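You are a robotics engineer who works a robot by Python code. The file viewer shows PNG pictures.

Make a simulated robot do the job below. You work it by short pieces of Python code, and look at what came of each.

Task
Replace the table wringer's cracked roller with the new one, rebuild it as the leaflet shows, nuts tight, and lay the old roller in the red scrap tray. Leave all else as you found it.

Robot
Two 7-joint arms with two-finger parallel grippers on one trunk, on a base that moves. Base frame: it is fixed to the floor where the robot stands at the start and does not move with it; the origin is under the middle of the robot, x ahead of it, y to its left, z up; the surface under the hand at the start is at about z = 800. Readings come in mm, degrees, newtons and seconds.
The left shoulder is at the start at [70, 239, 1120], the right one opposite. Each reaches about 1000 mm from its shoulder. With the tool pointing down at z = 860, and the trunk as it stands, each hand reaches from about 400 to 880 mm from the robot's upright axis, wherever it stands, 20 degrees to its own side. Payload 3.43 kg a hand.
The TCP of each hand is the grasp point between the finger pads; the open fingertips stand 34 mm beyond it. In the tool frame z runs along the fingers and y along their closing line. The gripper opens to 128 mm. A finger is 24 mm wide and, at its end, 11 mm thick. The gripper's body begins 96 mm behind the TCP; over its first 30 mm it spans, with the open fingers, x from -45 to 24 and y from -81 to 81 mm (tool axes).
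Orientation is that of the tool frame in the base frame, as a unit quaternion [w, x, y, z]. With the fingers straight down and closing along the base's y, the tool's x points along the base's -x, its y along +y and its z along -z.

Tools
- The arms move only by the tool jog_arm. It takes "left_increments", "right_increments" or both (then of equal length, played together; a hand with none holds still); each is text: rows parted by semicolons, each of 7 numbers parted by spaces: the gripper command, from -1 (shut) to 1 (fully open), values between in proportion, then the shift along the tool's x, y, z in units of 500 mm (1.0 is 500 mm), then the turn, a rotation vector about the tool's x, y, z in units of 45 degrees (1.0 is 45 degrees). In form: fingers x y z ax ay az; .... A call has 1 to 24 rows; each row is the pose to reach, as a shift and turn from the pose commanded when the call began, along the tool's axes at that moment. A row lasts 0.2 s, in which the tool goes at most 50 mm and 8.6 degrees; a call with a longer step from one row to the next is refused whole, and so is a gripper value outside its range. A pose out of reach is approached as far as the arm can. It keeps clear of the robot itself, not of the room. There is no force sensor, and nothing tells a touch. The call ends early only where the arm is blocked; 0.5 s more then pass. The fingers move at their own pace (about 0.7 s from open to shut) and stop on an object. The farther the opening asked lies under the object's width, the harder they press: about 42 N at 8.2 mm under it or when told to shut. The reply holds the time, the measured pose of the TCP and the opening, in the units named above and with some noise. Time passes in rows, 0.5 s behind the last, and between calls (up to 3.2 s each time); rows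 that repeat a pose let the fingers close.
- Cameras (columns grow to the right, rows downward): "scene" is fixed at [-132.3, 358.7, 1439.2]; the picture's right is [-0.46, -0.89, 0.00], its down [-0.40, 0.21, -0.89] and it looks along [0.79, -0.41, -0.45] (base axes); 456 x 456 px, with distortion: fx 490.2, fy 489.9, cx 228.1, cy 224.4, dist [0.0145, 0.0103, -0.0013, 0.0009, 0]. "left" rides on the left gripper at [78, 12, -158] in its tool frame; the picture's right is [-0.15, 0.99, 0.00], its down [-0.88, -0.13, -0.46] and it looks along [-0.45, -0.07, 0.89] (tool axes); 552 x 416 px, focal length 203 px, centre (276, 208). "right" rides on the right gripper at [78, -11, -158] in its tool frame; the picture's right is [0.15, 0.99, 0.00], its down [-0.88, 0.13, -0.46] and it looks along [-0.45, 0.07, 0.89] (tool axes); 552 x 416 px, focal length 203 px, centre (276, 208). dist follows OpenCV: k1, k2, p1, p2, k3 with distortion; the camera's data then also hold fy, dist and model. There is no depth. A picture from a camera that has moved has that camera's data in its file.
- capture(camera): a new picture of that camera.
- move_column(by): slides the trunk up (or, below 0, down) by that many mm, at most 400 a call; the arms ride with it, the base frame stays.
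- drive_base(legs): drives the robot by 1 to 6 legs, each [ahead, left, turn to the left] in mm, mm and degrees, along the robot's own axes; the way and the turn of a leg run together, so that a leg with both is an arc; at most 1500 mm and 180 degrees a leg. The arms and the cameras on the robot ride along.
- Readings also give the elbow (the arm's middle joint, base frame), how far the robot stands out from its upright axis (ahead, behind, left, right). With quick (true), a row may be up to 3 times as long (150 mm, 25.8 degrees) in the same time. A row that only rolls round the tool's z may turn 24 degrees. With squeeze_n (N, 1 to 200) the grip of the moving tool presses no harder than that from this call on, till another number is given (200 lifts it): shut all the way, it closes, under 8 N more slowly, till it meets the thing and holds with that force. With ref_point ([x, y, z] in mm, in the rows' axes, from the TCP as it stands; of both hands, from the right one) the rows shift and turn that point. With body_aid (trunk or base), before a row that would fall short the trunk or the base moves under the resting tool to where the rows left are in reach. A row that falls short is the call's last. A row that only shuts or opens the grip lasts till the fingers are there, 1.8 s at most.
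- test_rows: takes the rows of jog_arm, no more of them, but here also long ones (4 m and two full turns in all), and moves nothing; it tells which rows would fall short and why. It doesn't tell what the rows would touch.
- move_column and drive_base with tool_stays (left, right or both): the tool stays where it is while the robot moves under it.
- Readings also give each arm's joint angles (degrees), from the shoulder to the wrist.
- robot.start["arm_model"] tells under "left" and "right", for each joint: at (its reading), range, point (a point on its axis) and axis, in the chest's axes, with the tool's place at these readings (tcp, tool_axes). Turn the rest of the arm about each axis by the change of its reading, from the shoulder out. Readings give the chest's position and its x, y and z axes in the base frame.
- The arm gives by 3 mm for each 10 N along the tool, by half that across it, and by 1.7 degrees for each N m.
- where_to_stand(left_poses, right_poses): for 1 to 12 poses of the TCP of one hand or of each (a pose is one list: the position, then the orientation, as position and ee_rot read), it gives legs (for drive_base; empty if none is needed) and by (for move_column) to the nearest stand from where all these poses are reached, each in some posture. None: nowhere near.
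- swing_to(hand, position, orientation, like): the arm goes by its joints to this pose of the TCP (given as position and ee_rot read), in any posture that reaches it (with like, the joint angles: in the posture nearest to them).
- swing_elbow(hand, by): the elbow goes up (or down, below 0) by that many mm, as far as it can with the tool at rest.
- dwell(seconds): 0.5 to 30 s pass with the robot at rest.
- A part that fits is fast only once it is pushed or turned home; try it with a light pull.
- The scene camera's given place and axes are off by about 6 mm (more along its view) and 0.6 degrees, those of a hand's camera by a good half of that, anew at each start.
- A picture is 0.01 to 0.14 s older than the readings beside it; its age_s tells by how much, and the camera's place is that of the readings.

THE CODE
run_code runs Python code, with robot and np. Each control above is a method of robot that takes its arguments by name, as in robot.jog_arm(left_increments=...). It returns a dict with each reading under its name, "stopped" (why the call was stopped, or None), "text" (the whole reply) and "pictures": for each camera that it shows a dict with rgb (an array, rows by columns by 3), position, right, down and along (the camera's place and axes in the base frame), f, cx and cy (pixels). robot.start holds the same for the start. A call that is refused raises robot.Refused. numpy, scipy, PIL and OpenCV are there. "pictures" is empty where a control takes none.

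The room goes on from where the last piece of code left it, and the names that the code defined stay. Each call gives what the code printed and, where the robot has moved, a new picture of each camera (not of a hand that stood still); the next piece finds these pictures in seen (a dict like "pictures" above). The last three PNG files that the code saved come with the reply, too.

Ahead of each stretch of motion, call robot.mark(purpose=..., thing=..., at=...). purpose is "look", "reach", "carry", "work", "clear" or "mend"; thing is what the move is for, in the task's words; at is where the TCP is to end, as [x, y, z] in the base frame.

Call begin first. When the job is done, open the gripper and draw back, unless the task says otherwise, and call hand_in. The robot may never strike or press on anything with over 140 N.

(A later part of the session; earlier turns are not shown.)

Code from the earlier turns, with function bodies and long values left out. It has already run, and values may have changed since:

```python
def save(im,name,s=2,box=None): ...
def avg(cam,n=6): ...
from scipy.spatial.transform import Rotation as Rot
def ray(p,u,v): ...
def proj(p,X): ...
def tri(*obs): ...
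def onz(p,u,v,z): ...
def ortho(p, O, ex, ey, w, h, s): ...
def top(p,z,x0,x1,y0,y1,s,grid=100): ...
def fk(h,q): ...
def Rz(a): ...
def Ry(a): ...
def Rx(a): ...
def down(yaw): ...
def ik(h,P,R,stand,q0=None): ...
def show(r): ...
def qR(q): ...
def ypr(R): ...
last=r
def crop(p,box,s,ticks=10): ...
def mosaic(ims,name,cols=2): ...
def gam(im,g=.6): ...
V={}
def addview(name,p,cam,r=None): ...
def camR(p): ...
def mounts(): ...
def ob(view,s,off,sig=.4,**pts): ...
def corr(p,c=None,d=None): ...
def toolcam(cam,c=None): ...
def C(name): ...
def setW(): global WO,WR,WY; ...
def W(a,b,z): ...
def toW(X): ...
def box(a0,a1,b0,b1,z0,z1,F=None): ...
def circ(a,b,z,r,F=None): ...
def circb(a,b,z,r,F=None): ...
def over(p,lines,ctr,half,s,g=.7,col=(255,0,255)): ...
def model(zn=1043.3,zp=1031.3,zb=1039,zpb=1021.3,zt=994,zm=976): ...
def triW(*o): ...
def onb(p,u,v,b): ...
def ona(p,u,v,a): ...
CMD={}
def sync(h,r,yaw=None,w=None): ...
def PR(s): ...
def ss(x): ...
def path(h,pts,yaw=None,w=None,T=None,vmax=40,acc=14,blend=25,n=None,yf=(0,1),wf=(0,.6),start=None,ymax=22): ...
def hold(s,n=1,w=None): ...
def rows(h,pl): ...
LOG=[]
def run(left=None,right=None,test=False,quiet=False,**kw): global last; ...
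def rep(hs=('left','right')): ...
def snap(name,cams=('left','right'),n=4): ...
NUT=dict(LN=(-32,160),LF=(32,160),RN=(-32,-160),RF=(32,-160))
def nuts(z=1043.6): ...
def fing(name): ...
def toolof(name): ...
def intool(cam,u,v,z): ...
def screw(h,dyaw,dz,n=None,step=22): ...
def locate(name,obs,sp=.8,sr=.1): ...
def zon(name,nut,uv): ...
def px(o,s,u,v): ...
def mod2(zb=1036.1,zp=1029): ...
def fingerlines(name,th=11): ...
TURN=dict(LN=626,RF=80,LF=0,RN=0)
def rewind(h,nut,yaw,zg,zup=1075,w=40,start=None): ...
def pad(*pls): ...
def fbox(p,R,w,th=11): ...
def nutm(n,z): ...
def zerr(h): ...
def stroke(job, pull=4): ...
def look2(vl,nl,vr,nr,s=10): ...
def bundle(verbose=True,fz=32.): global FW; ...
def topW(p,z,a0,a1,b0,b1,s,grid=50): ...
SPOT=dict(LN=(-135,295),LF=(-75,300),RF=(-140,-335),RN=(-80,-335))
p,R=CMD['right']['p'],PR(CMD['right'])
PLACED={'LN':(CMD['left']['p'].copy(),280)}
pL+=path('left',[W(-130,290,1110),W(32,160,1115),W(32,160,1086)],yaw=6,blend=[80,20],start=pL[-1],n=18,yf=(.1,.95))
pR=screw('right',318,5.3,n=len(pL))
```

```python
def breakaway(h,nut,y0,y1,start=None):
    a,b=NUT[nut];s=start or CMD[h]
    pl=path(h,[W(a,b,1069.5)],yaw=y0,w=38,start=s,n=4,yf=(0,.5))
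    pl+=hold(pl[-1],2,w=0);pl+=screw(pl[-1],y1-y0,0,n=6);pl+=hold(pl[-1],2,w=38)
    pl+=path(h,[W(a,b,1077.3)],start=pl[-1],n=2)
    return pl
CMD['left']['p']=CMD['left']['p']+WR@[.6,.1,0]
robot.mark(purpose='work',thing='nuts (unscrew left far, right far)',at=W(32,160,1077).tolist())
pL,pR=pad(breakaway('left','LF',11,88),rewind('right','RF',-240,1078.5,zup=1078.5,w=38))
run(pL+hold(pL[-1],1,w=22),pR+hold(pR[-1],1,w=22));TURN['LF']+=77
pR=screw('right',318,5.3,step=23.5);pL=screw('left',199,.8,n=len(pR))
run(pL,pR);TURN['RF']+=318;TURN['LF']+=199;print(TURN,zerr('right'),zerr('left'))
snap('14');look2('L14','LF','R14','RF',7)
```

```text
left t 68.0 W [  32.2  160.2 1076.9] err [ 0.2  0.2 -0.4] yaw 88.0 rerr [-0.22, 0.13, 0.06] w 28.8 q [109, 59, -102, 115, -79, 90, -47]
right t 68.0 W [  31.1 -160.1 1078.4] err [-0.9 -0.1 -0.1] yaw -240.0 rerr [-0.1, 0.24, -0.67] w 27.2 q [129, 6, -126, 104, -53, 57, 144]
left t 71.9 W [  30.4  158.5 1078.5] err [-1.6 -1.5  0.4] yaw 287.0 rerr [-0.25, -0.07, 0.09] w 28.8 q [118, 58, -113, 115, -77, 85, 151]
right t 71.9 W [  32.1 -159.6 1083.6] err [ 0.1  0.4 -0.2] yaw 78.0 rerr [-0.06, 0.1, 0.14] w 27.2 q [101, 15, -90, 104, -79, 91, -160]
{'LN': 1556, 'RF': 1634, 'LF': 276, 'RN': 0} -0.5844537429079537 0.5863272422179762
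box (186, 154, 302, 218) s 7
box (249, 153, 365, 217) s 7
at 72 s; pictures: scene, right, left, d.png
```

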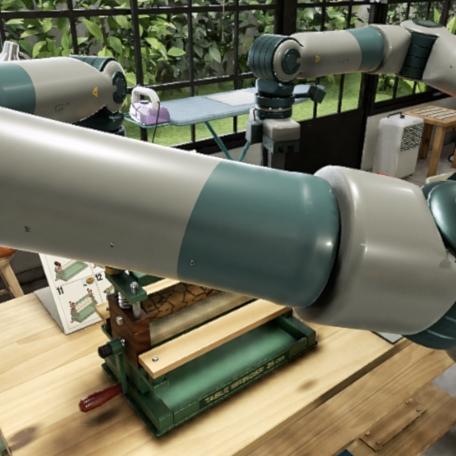

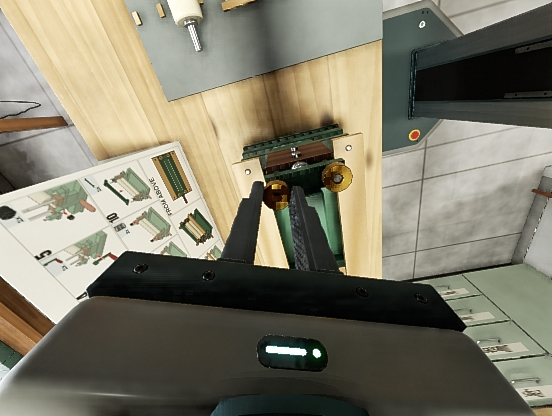

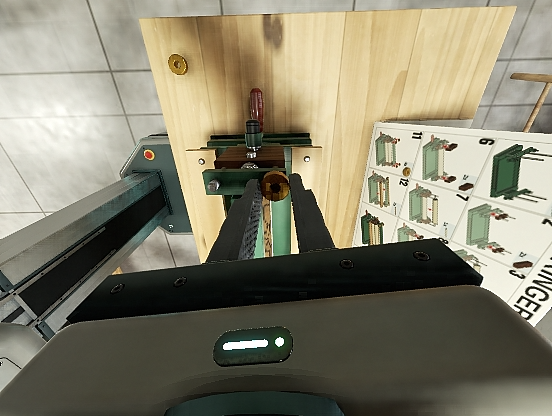

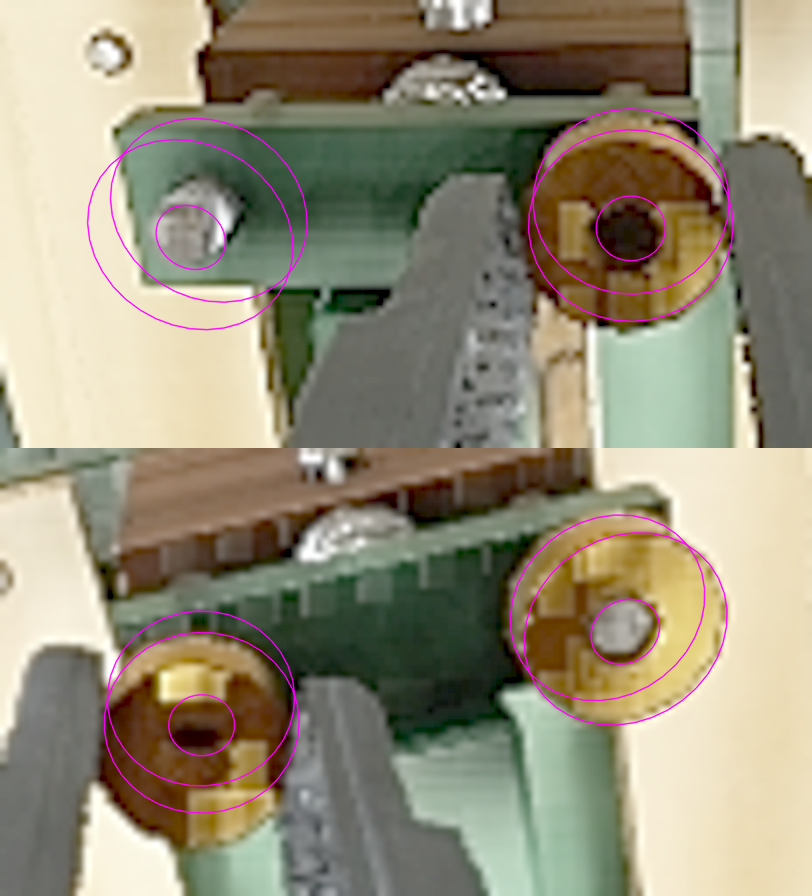

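```python
SPOT.update(RF=(-75,-340),RN=(-135,-345))
robot.mark(purpose='carry',thing='nut (right far) to the mat',at=W(*SPOT['RF'],846).tolist())
pR=path('right',[W(32,-160,1108),W(-65,-330,1090),W(*SPOT['RF'],846)],yaw=60,blend=[12,80],vmax=40,acc=10)
pL=rewind('left','LF',-28,1078,zup=1078.5,w=38);pL+=hold(pL[-1],1,w=22)
run(pL,pR,test=True)
run(pL,pR);print(zerr('right'));snap('15',['right']);PLACED['RF']=(CMD['right']['p'].copy(),60)
mosaic([gam(crop(V['R15'],(235,150,320,220),6),.7)],'d.png',1)
```

```text
18 every row is in reach
left t 76.0 W [  30.8  159.4 1076.8] err [-1.2 -0.6 -1.2] yaw -28.0 rerr [-0.1, 0.05, -0.24] w 28.5 q [106, 60, -96, 115, -80, 93, -163]
right t 76.0 W [ -75.2 -340.2  849.4] err [-0.2 -0.2  3.4] yaw 60.0 rerr [0.32, 0.12, 0.0] w 27.2 q [79, 41, -104, 131, -110, 80, -137]
2.9384651469345044
at 76 s; pictures: scene, right, left, d.png
```

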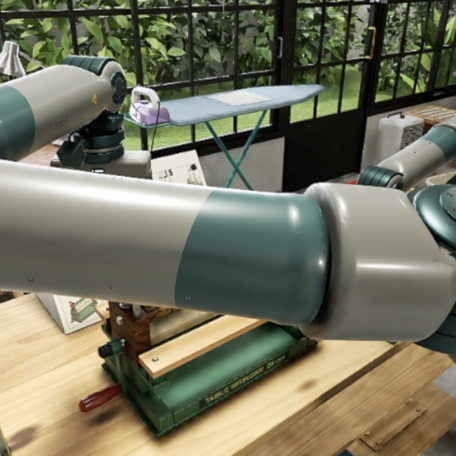

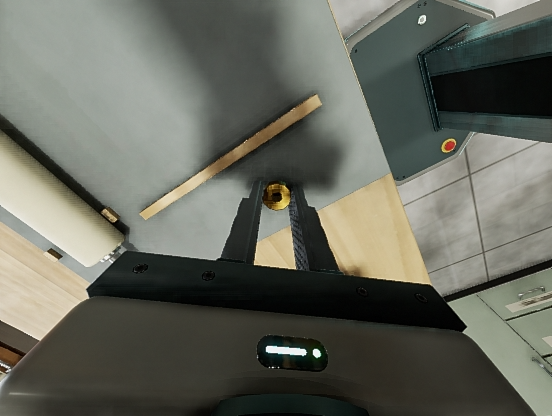

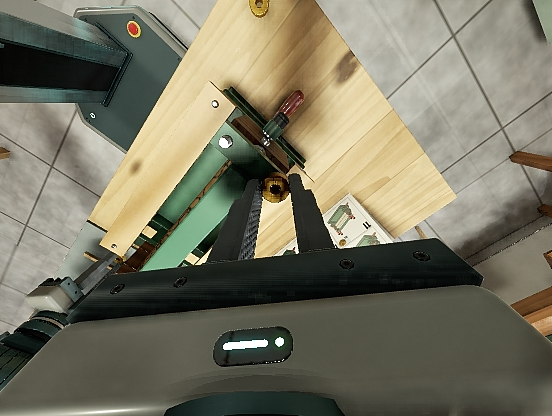

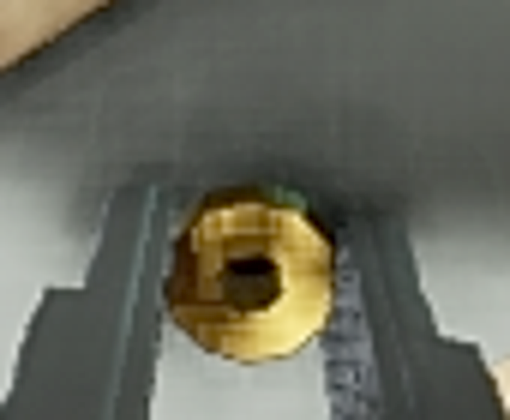

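```python
robot.mark(purpose='work',thing='nuts (unscrew left far, right near)',at=W(-32,-160,1077).tolist())
pR=hold(CMD['right'],2,w=40)
pR+=path('right',[W(-70,-330,1110),W(-32,-160,1115),W(-32,-160,1086)],yaw=-169,blend=[80,20],start=pR[-1],n=17,yf=(.1,.95))
pL=screw('left',318,1.4,n=len(pR)-2)
run(pL,pR);TURN['LF']+=318
snap('16')
mosaic([over(C('L16'),mod2(1038.5,1030),W(0,160,1042),(58,32),7,.5),over(C('R16'),nutm('RN',1045),W(-32,-160,1042),(58,32),7,.5)],'d.png',1)
```

```text
left t 80.2 W [  31.9  159.2 1079.3] err [-0.1 -0.8 -0.1] yaw 290.0 rerr [-0.24, 0.08, -0.05] w 27.3 q [117, 58, -112, 115, -77, 85, 154]
right t 80.2 W [ -30.9 -160.6 1087.3] err [ 1.1 -0.6  1.3] yaw -169.0 rerr [-0.21, 0.25, -0.09] w 40.4 q [111, 15, -99, 114, -72, 79, 95]
box (187, 153, 303, 217) s 7
box (217, 159, 333, 223) s 7
at 80 s; pictures: scene, right, left, d.png
```

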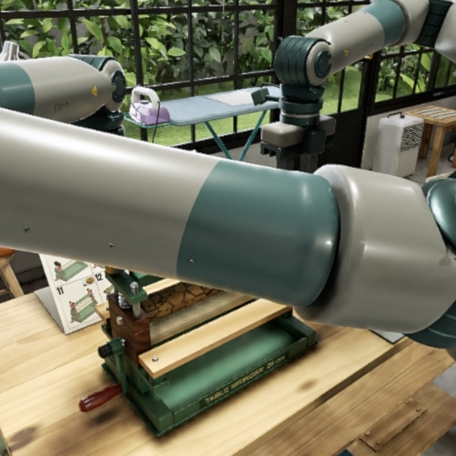

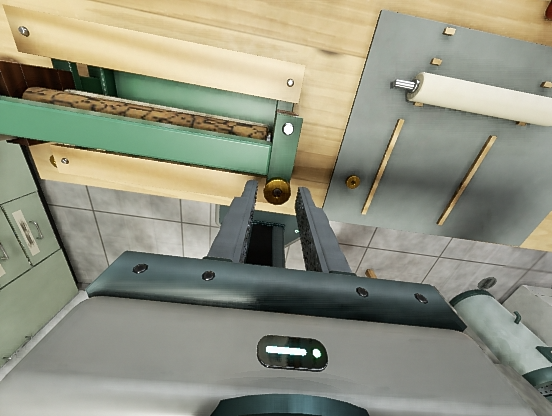

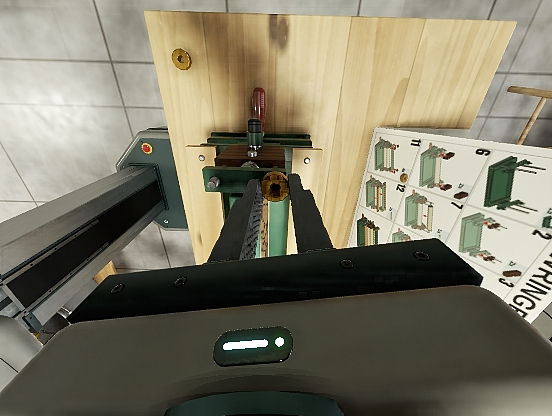

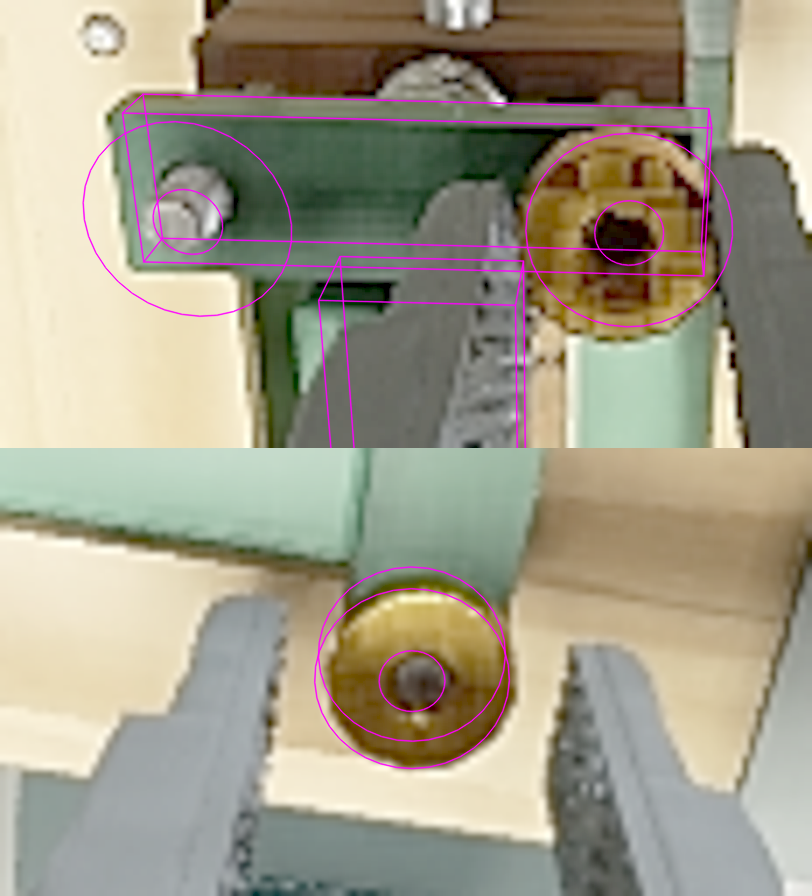

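```python
def fixxy(h,uv,target,ztool):
    # object seen at uv lies at known world target: set CMD xy to the true tool place
    x=intool(h,uv[0],uv[1],ztool);d=PR(CMD[h])@x;true=np.array(target)-d;e=true-CMD[h]['p'];e[2]=0
    print('in tool',x,'true-cmd',e@WR);return e
e=fixxy('right',(277.0,192.4),W(-32,-160,1045),41);CMD['right']['p']=CMD['right']['p']+e*.7
pL,pR=pad(rewind('left','LF',-28,1078,zup=1078.5,w=38),breakaway('right','RN',-169,-92))
run(pL+hold(pL[-1],1,w=22),pR+hold(pR[-1],1,w=22));TURN['RN']+=77
pL=screw('left',318,1.4,step=23.5);pR=screw('right',180,1.0,n=len(pL))
run(pL,pR);TURN['LF']+=318;TURN['RN']+=180;print(TURN,last['chest axes'])
addview('S17',avg('scene',4),'scene')
mosaic([over(C(k),mod2(1038.5,1029),W(-15,160,1020),(25,25),10,.7) for k in('S12','S17')],'d.png',2)
```

```text
in tool [-1.2  0.3 41. ] true-cmd [1.2 0.4 0. ]
left t 84.3 W [  31.8  158.9 1078.2] err [-0.2 -1.1  0.2] yaw -28.0 rerr [0.05, 0.1, -0.13] w 27.1 q [104, 60, -95, 115, -80, 94, -162]
right t 84.3 W [ -31.9 -161.  1077.7] err [ 0.1 -1.   0.4] yaw -92.0 rerr [-0.19, -0.13, -0.11] w 28.6 q [105, 16, -93, 115, -77, 85, 21]
left t 88.1 W [  31.1  159.6 1079.2] err [-0.9 -0.4 -0.2] yaw 290.0 rerr [-0.24, -0.08, -0.05] w 27.1 q [118, 58, -113, 115, -76, 85, 154]
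right t 88.1 W [ -31.  -159.  1079.5] err [1.  1.  1.2] yaw 88.0 rerr [-0.06, 0.09, 0.06] w 28.6 q [95, 15, -81, 115, -82, 97, -158]
{'LN': 1556, 'RF': 1634, 'LF': 912, 'RN': 257} [[0.985, 0.1726, -0.0036], [-0.1726, 0.985, -0.001], [0.0034, 0.0016, 1.0]]
box (105, 266, 155, 316) s 10
box (105, 266, 155, 316) s 10
at 88 s; pictures: scene, right, d.png
```

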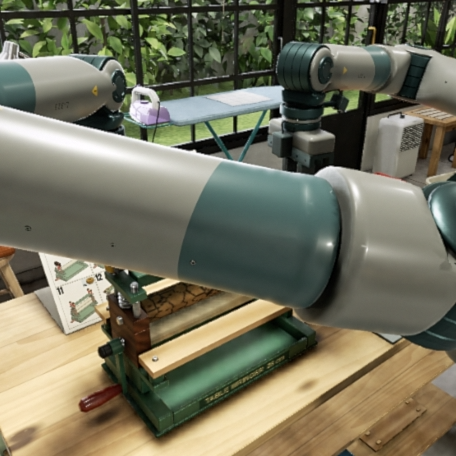

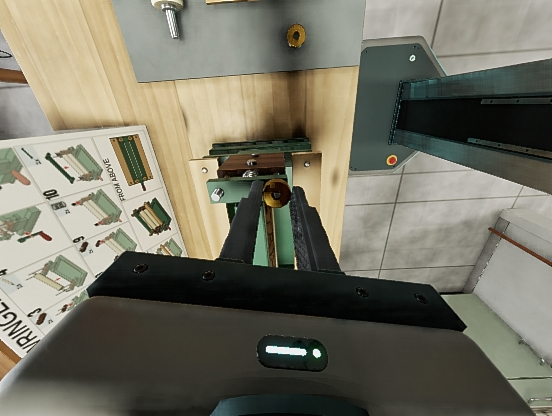

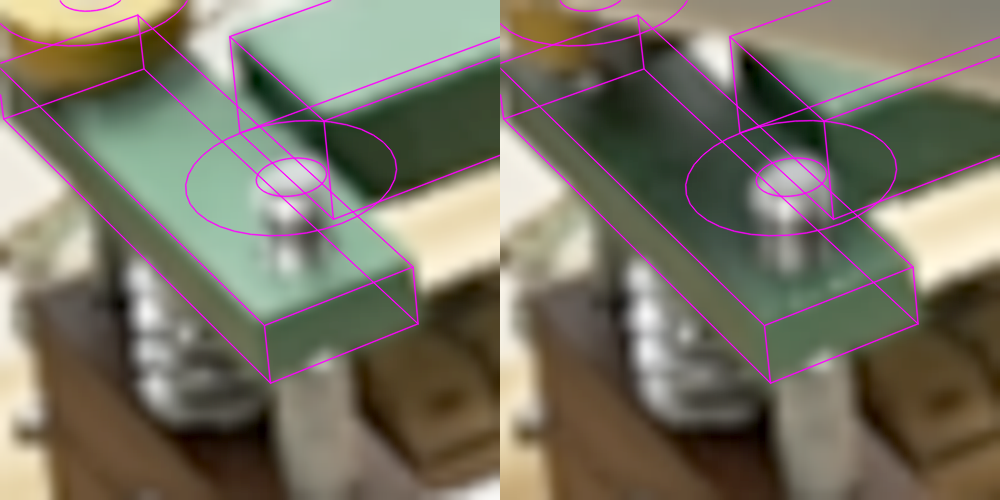

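```python
def stroke(job):
    # job: hand -> (nut, zgrip, y0, y1, dz)
    pl={h:rewind(h,j[0],j[2],j[1],zup=j[1],w=38) for h,j in job.items()}
    pl=dict(zip(pl,pad(*pl.values())))
    run(**{h:p+hold(p[-1],1,w=22) for h,p in pl.items()},quiet=True)
    run(**{h:screw(h,j[3]-j[2],j[4],step=23.5) for h,j in job.items()})
    e={}
    for h,j in job.items():
        TURN[j[0]]+=j[3]-j[2];e[h]=round(zerr(h),1)
        assert np.linalg.norm((np.array(last[h+'_position'])-CMD[h]['p'])[:2])<3.5
    print(TURN,e);return e
stroke(dict(left=('LF',1078.5,-28,290,1.4),right=('RN',1078,-232,88,1.4)))
stroke(dict(left=('LF',1078.5,-28,290,5.3),right=('RN',1078,-232,88,1.4)))
```

```text
left t 96.3 W [  31.6  158.5 1079.2] err [-0.4 -1.5 -0.7] yaw 290.0 rerr [-0.16, -0.0, 0.04] w 27.1 q [118, 58, -113, 115, -77, 85, 154]
right t 96.3 W [ -31.6 -160.4 1079.1] err [ 0.4 -0.4 -0.3] yaw 88.0 rerr [0.0, 0.0, 0.06] w 28.6 q [94, 15, -81, 115, -82, 97, -157]
{'LN': 1556, 'RF': 1634, 'LF': 1230, 'RN': 577} {'left': np.float64(-0.4), 'right': np.float64(-0.4)}
left t 104.4 W [  33.2  159.4 1083.2] err [ 1.2 -0.6 -0.6] yaw 290.0 rerr [-0.16, 0.16, 0.11] w 27.1 q [118, 58, -112, 115, -76, 86, 154]
right t 104.4 W [ -32.9 -160.5 1078.8] err [-0.9 -0.5 -0.6] yaw 88.0 rerr [-0.32, 0.06, 0.06] w 28.7 q [94, 15, -81, 115, -82, 98, -157]
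{'LN': 1556, 'RF': 1634, 'LF': 1548, 'RN': 897} {'left': np.float64(-0.4), 'right': np.float64(-0.5)}
at 104 s; pictures: scene, left
```

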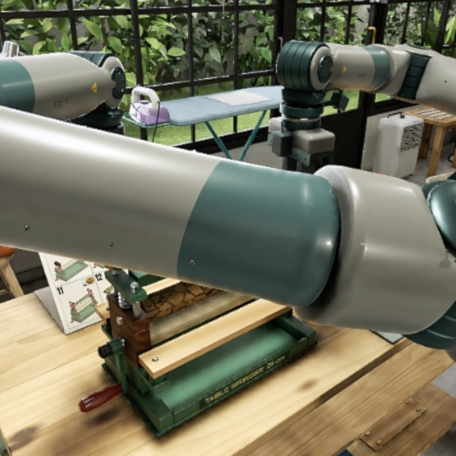

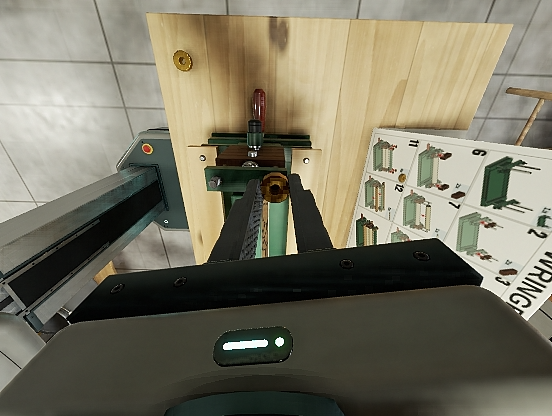

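```python
snap('18',['left'])
mosaic([gam(crop(V[k],(195,150,315,210),7),.6) for k in('L16','L18')],'d.png',1)
```

```text
at 104 s; pictures: d.png
```

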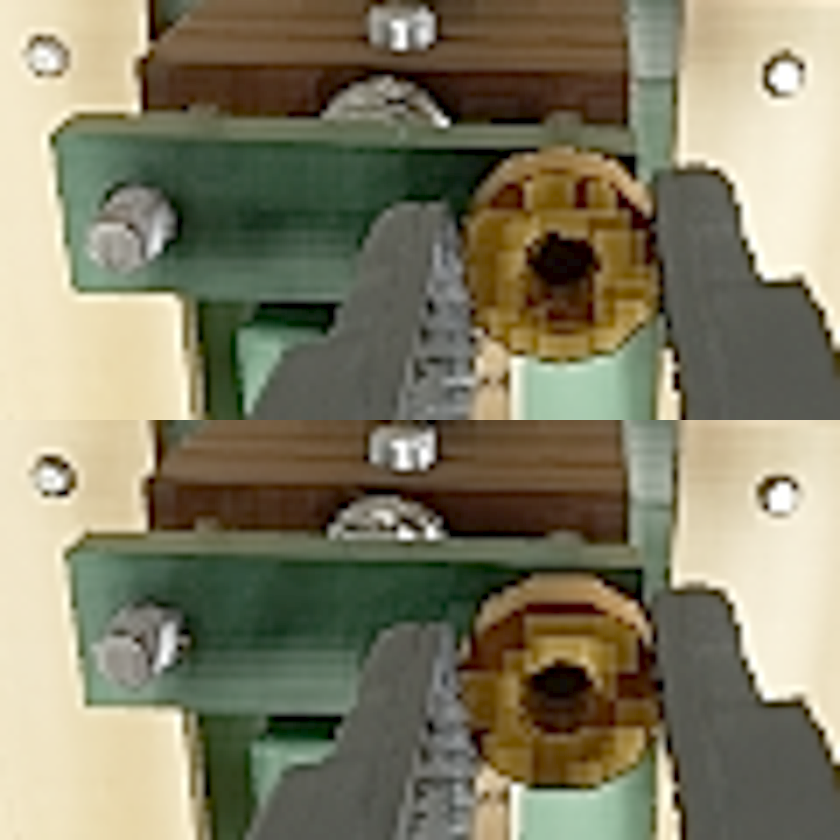

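```python
robot.mark(purpose='carry',thing='nut (left far) to the table',at=W(*SPOT['LF'],843).tolist())
pL=path('left',[W(32,160,1108),W(-65,295,1090),W(*SPOT['LF'],842.5)],yaw=280,blend=[12,70],vmax=40,acc=10)
pR=rewind('right','RN',-232,1078,zup=1078.5,w=38);pR+=hold(pR[-1],1,w=22)
run(pL,pR);print(zerr('left'));PLACED['LF']=(CMD['left']['p'].copy(),280);snap('19',['left'])
assert last['left_grip_width']>25
robot.mark(purpose='work',thing='nut (unscrew right near)',at=W(-32,-160,1079).tolist())
pL=hold(CMD['left'],2,w=40)
pL+=path('left',[W(-70,295,1090),W(0,255,1130)],yaw=10,blend=80,start=pL[-1],n=18,yf=(.1,1))
pR=screw('right',320,1.4,n=len(pL)-2)
run(pL,pR);TURN['RN']+=320
stroke(dict(right=('RN',1078.5,-232,88,5.3)))
snap('20')
mosaic([gam(crop(V['R20'],(195,150,315,215),7),.6)],'d.png',1)
```

```text
left t 109.0 W [-75.3 299.7 841.9] err [-0.3 -0.3 -0.6] yaw 280.0 rerr [0.19, 0.31, -0.02] w 27.1 q [97, 80, -124, 120, -104, 66, 133]
right t 109.0 W [ -32.7 -160.1 1079.1] err [-0.7 -0.1  1.1] yaw -232.0 rerr [-0.05, 0.32, -0.1] w 28.6 q [116, 14, -106, 115, -70, 72, 156]
-0.40587618033453055
left t 113.4 W [  -0.1  255.2 1127.7] err [-0.1  0.2 -2.3] yaw 10.0 rerr [-0.2, 0.36, -0.02] w 40.0 q [115, 70, -100, 113, -76, 100, -137]
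right t 113.4 W [ -32.7 -161.  1079. ] err [-0.7 -1.  -0.4] yaw 88.0 rerr [-0.13, 0.19, -0.11] w 28.6 q [94, 15, -81, 115, -82, 97, -157]
right t 121.3 W [ -31.9 -160.1 1083.8] err [ 0.1 -0.1  0. ] yaw 88.0 rerr [-0.32, 0.06, 0.06] w 28.6 q [94, 15, -80, 115, -82, 99, -157]
{'LN': 1556, 'RF': 1634, 'LF': 1548, 'RN': 1537} {'right': np.float64(-0.2)}
at 121 s; pictures: scene, right, left, d.png
```

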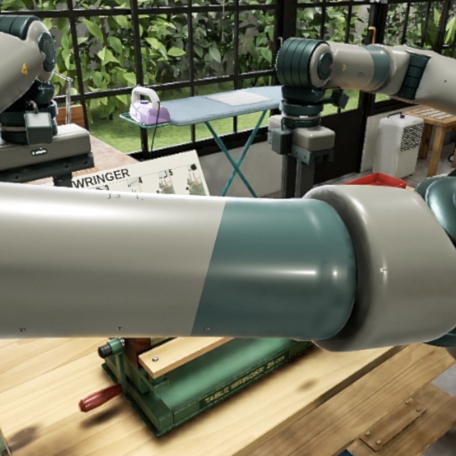

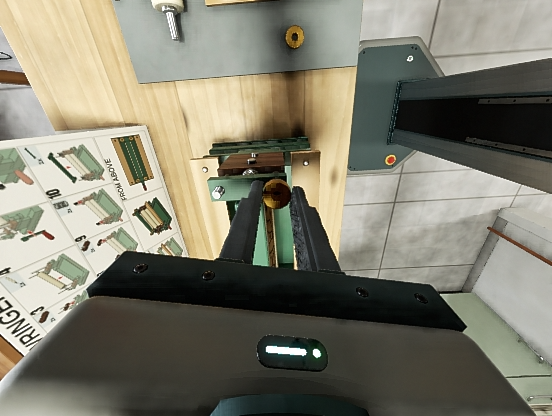

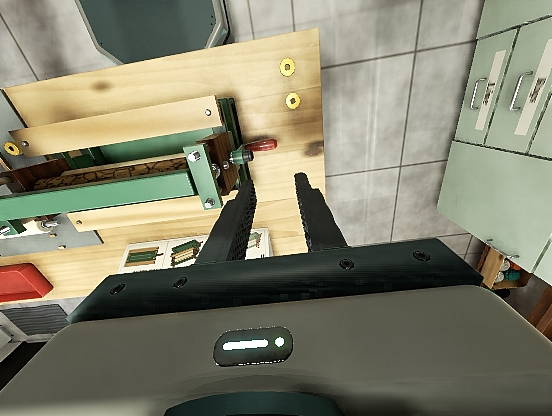

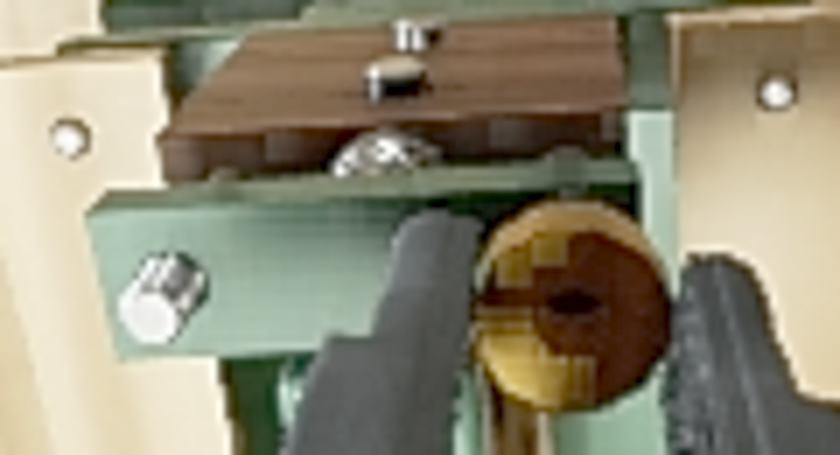

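```python
robot.mark(purpose='carry',thing='nut (right near) to the mat',at=W(*SPOT['RN'],848).tolist())
pR=path('right',[W(-32,-160,1108),W(-125,-335,1090),W(*SPOT['RN'],848)],yaw=60,blend=[12,80],vmax=40,acc=10)
run(right=pR,test=True);run(right=pR);print(zerr('right'));PLACED['RN']=(CMD['right']['p'].copy(),60);snap('21',['right'])
assert last['right_grip_width']>25
robot.mark(purpose='reach',thing='bridge',at=W(0,0,1049).tolist())
pR=hold(CMD['right'],2,w=42)
pR+=path('right',[W(-120,-330,1110),W(0,0,1125),W(0,0,1088)],yaw=-80,w=52,blend=[90,25],start=pR[-1],n=19,yf=(.1,.9),wf=(.3,.6))
run(right=pR);snap('22')
M=box(-16,16,-148,148,1020,1038)
for a,b in NUT.values(): M+=circ(a,b,1044,4.5)
mosaic([over(C('R22'),M,(276,130),(130,125),4,.7)],'d.png',1)
```

```text
15 right hand would fall short: row 9, 10 (row 9: joint 4 at its end (1 is at the shoulder); short by 11.0 mm and 1.0 degrees; another posture of the arm reaches the last pose; with body_aid the robot looks for a place from which the rows are in reach)
right t 123.7 W [-125.2 -337.8 1015.4] err [  9.8   7.2 167.4] yaw 60.0 rerr [-0.3, 0.5, 11.2] w 28.6 q [88, 41, -82, 144, -85, 95, -138]
167.04671999152174
right t 128.7 W [ -58.2   28.3 1254.4] err [-58.2  28.3 166.4] yaw -80.0 rerr [-0.05, 0.41, 10.94] w 51.8 q [131, -10, -97, 81, -47, 84, -15]
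box (146, 5, 406, 255) s 4
at 129 s; pictures: scene, right, d.png
```

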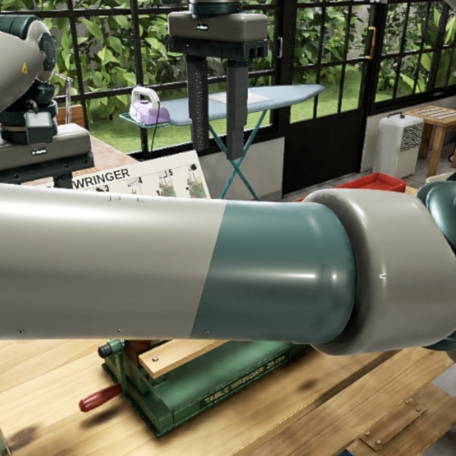

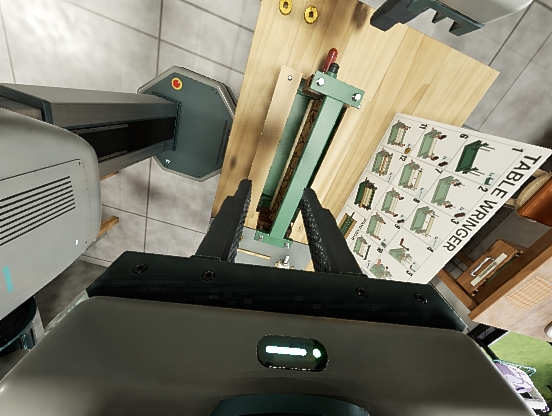

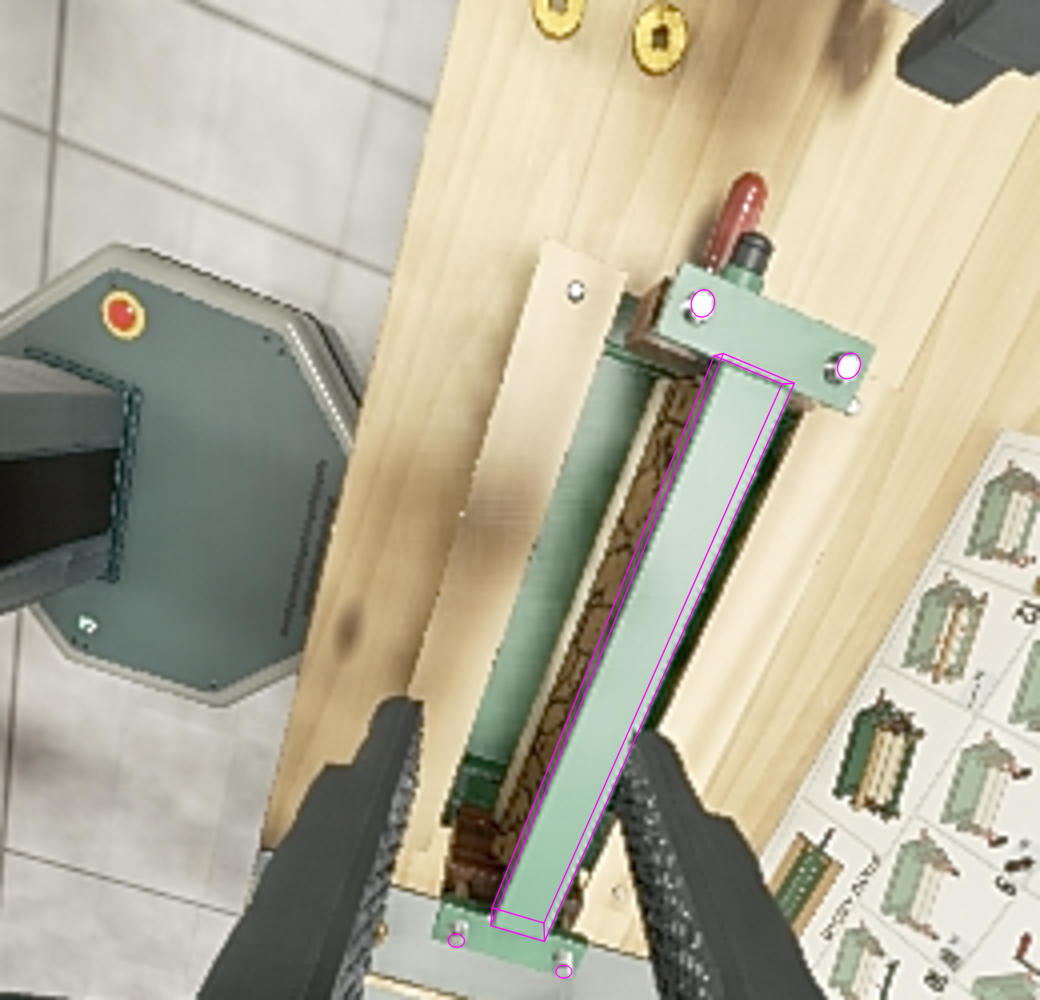

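```python
print(LOG[-2][:900])
_run=run
def run(left=None,right=None,tol=6,**kw):
    if kw.get('test'): return _run(left,right,**kw)
    pl={h:p for h,p in(('left',left),('right',right)) if p}
    if len(pl)==2: pl=dict(zip(pl,pad(list(left),list(right))))
    n=max(len(p) for p in pl.values());nch=int(np.ceil(n/24));sz=int(np.ceil(n/nch))
    for i in range(0,n,sz):
        t=robot.test_rows(**{h+'_increments':rows(h,pl[h][i:i+sz]) for h in pl})['text']
        if 'every row is in reach' not in t: raise RuntimeError('not run: '+t)
        r=_run(**{h:p[i:i+sz] for h,p in pl.items()},**kw)
        for h in pl:
            e=np.linalg.norm(np.array(r[h+'_position'])-CMD[h]['p'])
            if e>tol: print(r['text']);raise RuntimeError('%s off by %.1f'%(h,e))
    return r
snap('22',['left'],8);addview('S22',avg('scene',4),'scene')
mosaic([gam(crop(V['L22'],(0,60,130,290),5),.8),gam(crop(V['R22'],(190,170,330,290),7),.8)],'d.png',2)
print(proj(C('L22'),[W(-125,-338,810),W(-75,-340,815)]),proj(C('R22'),[W(-125,-338,810),W(-75,-340,815)]))
save(V['R21']['rgb'],'e.png',2)
```

```text
clock: 123.7
left_position: [470.0, 294.4, 1127.2]
left_ee_rot: [-0.003, -0.088, 0.996, -0.002]
left_grip_width: 40.0
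left_joint angles: [117.4, 70.0, -101.8, 112.6, -75.9, 99.3, -137.1]
left_elbow: [172.8, 446.0, 1306.0]
right_position: [449.2, -311.4, 1015.4]
right_ee_rot: [-0.005, -0.582, 0.813, -0.001]
right_grip_width: 28.6
right_joint angles: [88.0, 40.8, -82.3, 144.2, -85.3, 95.2, -137.7]
right_elbow: [549.9, -629.3, 1222.8]
right hand out of reach, approached as far as the arm can: row 9 (row 9: joint 4 at its end (1 is at the shoulder); short by 10.0 mm and 1.0 degrees)
right joints allow a turn about the tool's z of: [310.0, -30.0]
trunk travel left (down, up): [-711.0, 229.0]
robot x, y, heading: [55.0, -215.3, 9.7]
stands out: [554.0, 299.0, 709.0, 567.0]
chest position: [59.0, -213.4, 1229.2]
chest axes: [[0.985, 0.1726, -0.0034], [-0.1726, 0.985, -0.0009], [0.0032, 0.0015, 
[[  2.1 124.5]
 [ 14.9 148.1]] [[225.4 232.5]
 [238.6 237.6]]
at 129 s; pictures: d.png, e.png
```

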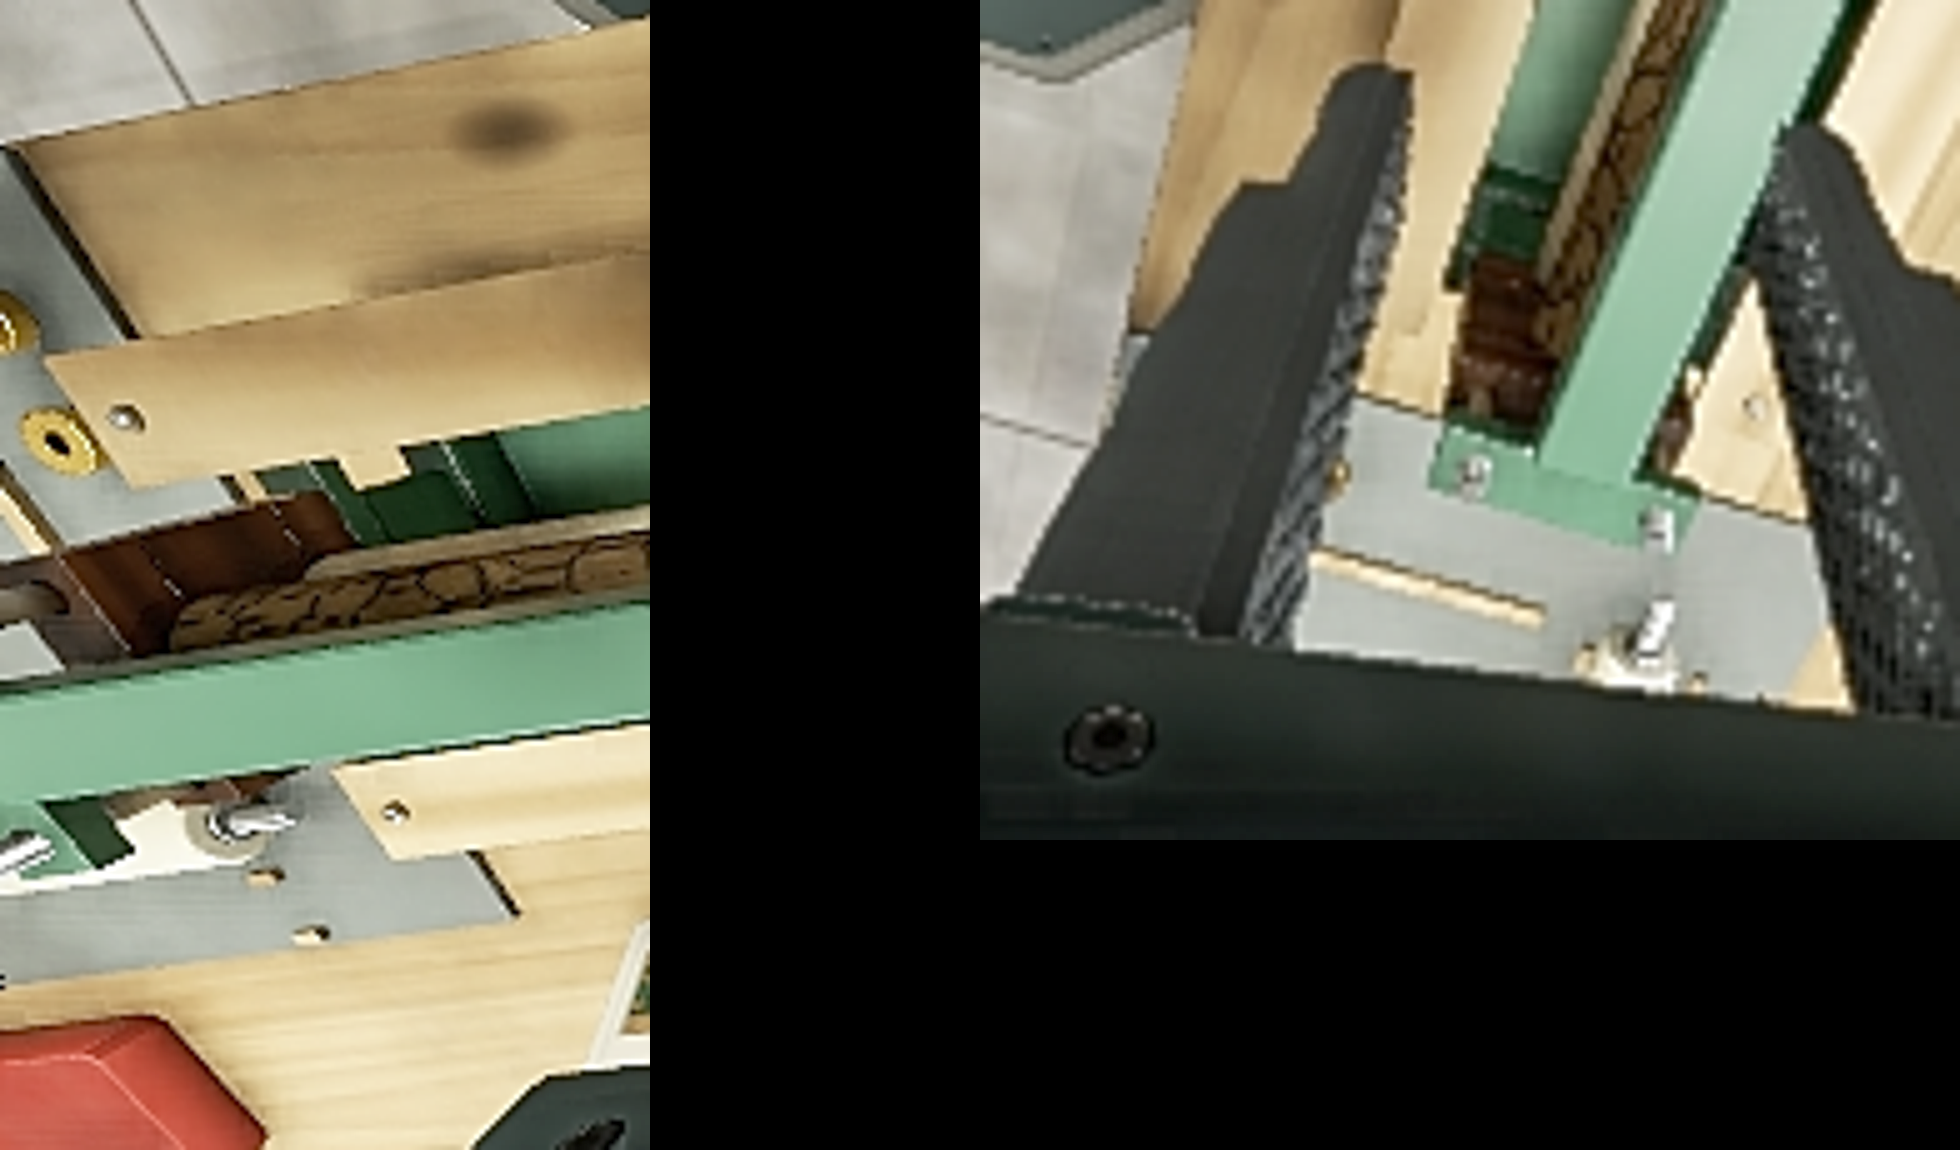

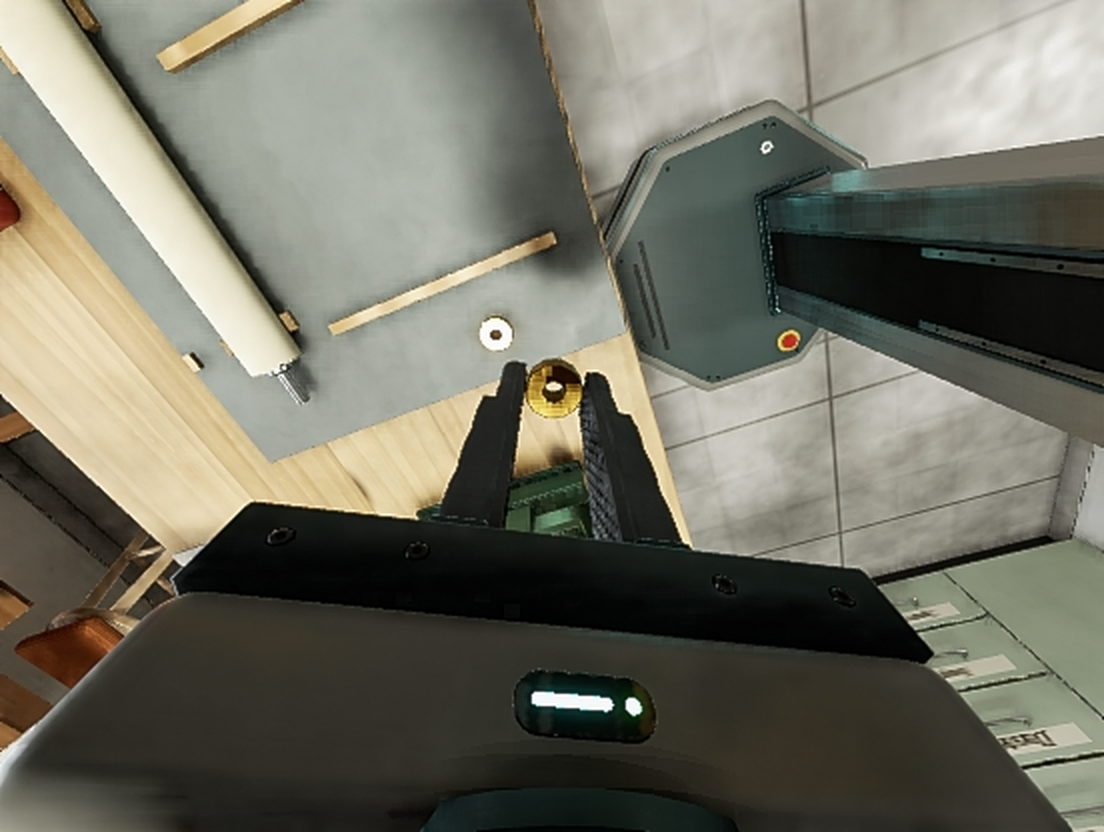

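```python
s0=dict(p=W(-32,-160,1083.8),yaw=88,T=np.eye(3),w=22)
pl=path('right',[W(-32,-160,1108),W(-125,-335,1090),W(*SPOT['RN'],848)],yaw=60,blend=[12,80],vmax=40,acc=10,start=s0)
r9=pl[8];print(toW(r9['p']),r9['yaw'])
dy=r9['yaw']-60
for base in (r9['p'],np.array([449.2,-311.4,1015.4])):
    print(toW(base+Rz(dy)@(W(0,0,1088)-W(*SPOT['RN'],848))),-80+dy)
print(toW(last['right_position']),toW(toolof('R22')[0]),ypr(qR(last['right_ee_rot'])),ypr(toolof('R22')[1]))
mosaic([gam(crop(V['R22'],(275,65,375,120),12),.8),gam(crop(V['R22'],(240,215,320,260),12),.8)],'d.png',1)
```

```text
[-128.5 -338.5 1005.9] 70.5
[ -58.6   25.3 1245.9] -69.5
[ -55.3   26.  1255.4] -69.5
[ -58.2   28.3 1254.4] [ -58.2   28.5 1254.4] (np.float64(-69.06424912761311), np.float64(-0.3835866435833834), np.float64(-0.15325043508580297)) (np.float64(-69.01650967245295), np.float64(-0.40841974694795374), np.float64(-0.15138251403347155))
at 129 s; pictures: d.png
```

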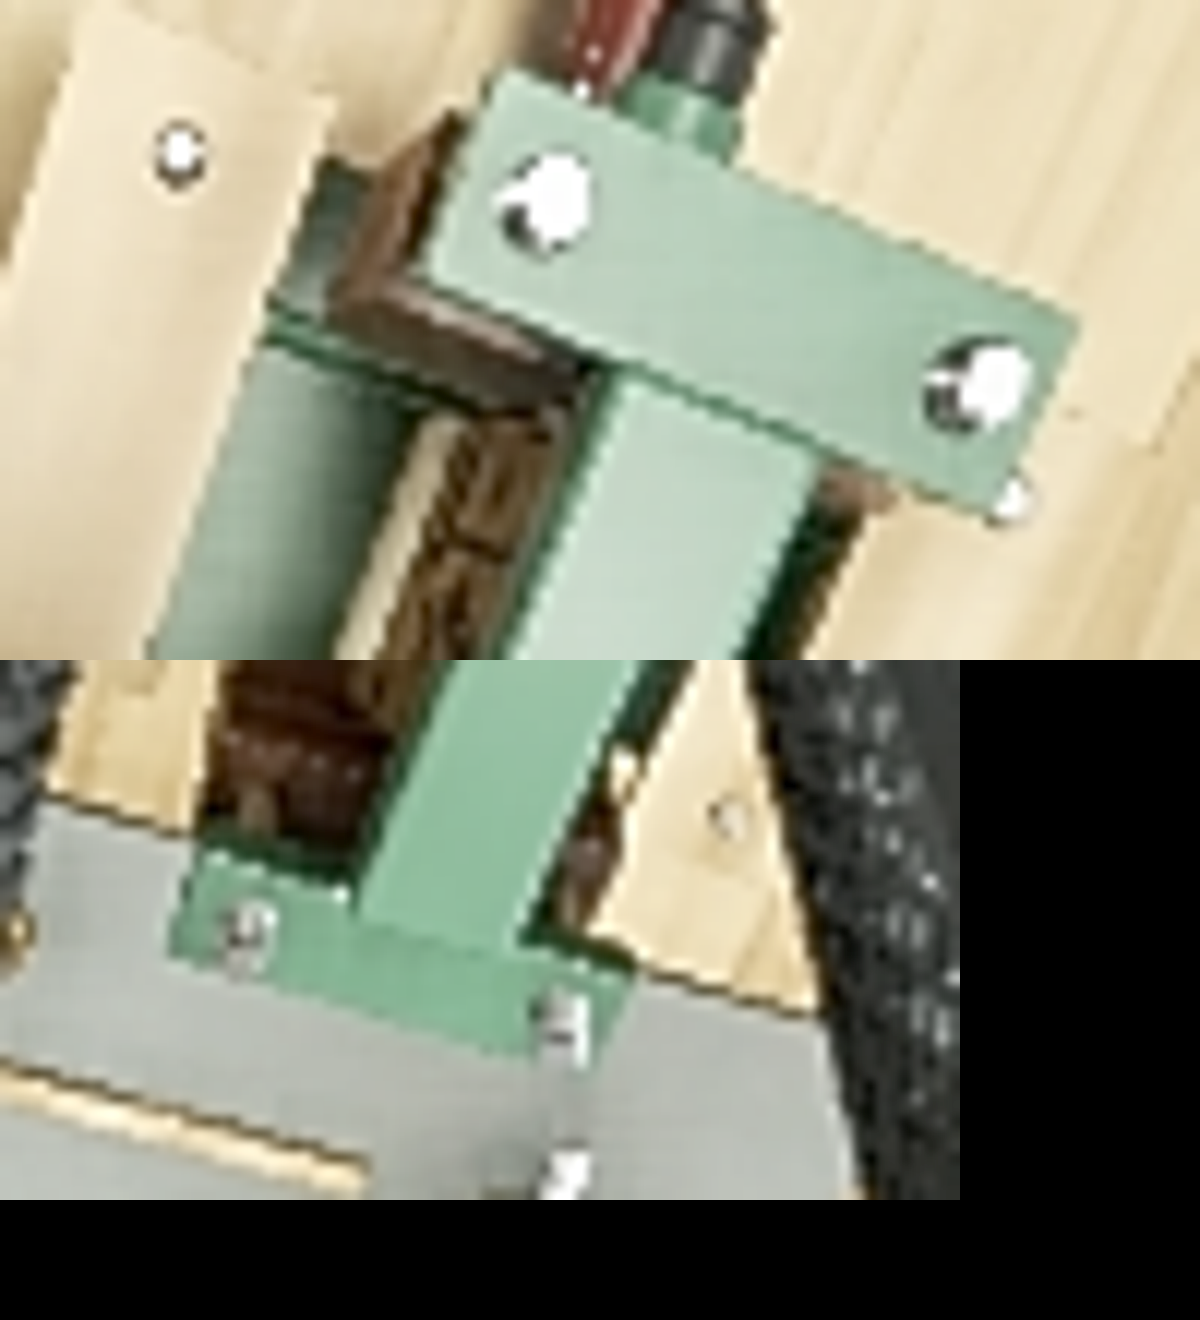

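```python
def resync(h,view=None):
    R=qR(last[h+'_ee_rot']);p=np.array(last[h+'_position'])
    if view:
        p2,R2=toolof(view);p=(p+p2)/2;R=Rot.from_matrix([R,R2]).mean().as_matrix()
    y=ypr(R)[0];y+=360*np.round((CMD[h]['yaw']-y)/360)
    CMD[h].update(p=p,yaw=y,T=R@down(y).T)
resync('right','R22');PLACED['RN']=(W(-125,-338,848),60)
robot.mark(purpose='reach',thing='bridge',at=W(0,0,1049).tolist())
pR=path('right',[W(0,0,1130),W(0,0,1049)],yaw=WY-90,T=np.eye(3),blend=50,acc=7,yf=(0,.6))
run(right=pR);snap('23')
M=box(-16,16,-148,148,1020,1038)
for a,b in NUT.values(): M+=circ(a,b,1044,4.5)
mosaic([over(C('R23'),M,(285,130),(70,130),4,.7),over(C('L23'),M,(120,175),(120,60),4,.7)],'d.png',2)
```

```text
right t 131.4 W [  -0.1   -0.1 1048.3] err [-0.1 -0.1 -0.7] yaw -80.0 rerr [-0.0, 0.0, 0.01] w 51.8 q [118, -10, -114, 90, -59, 65, -4]
box (215, 0, 355, 260) s 4
box (0, 115, 240, 235) s 4
at 131 s; pictures: scene, right, d.png
```

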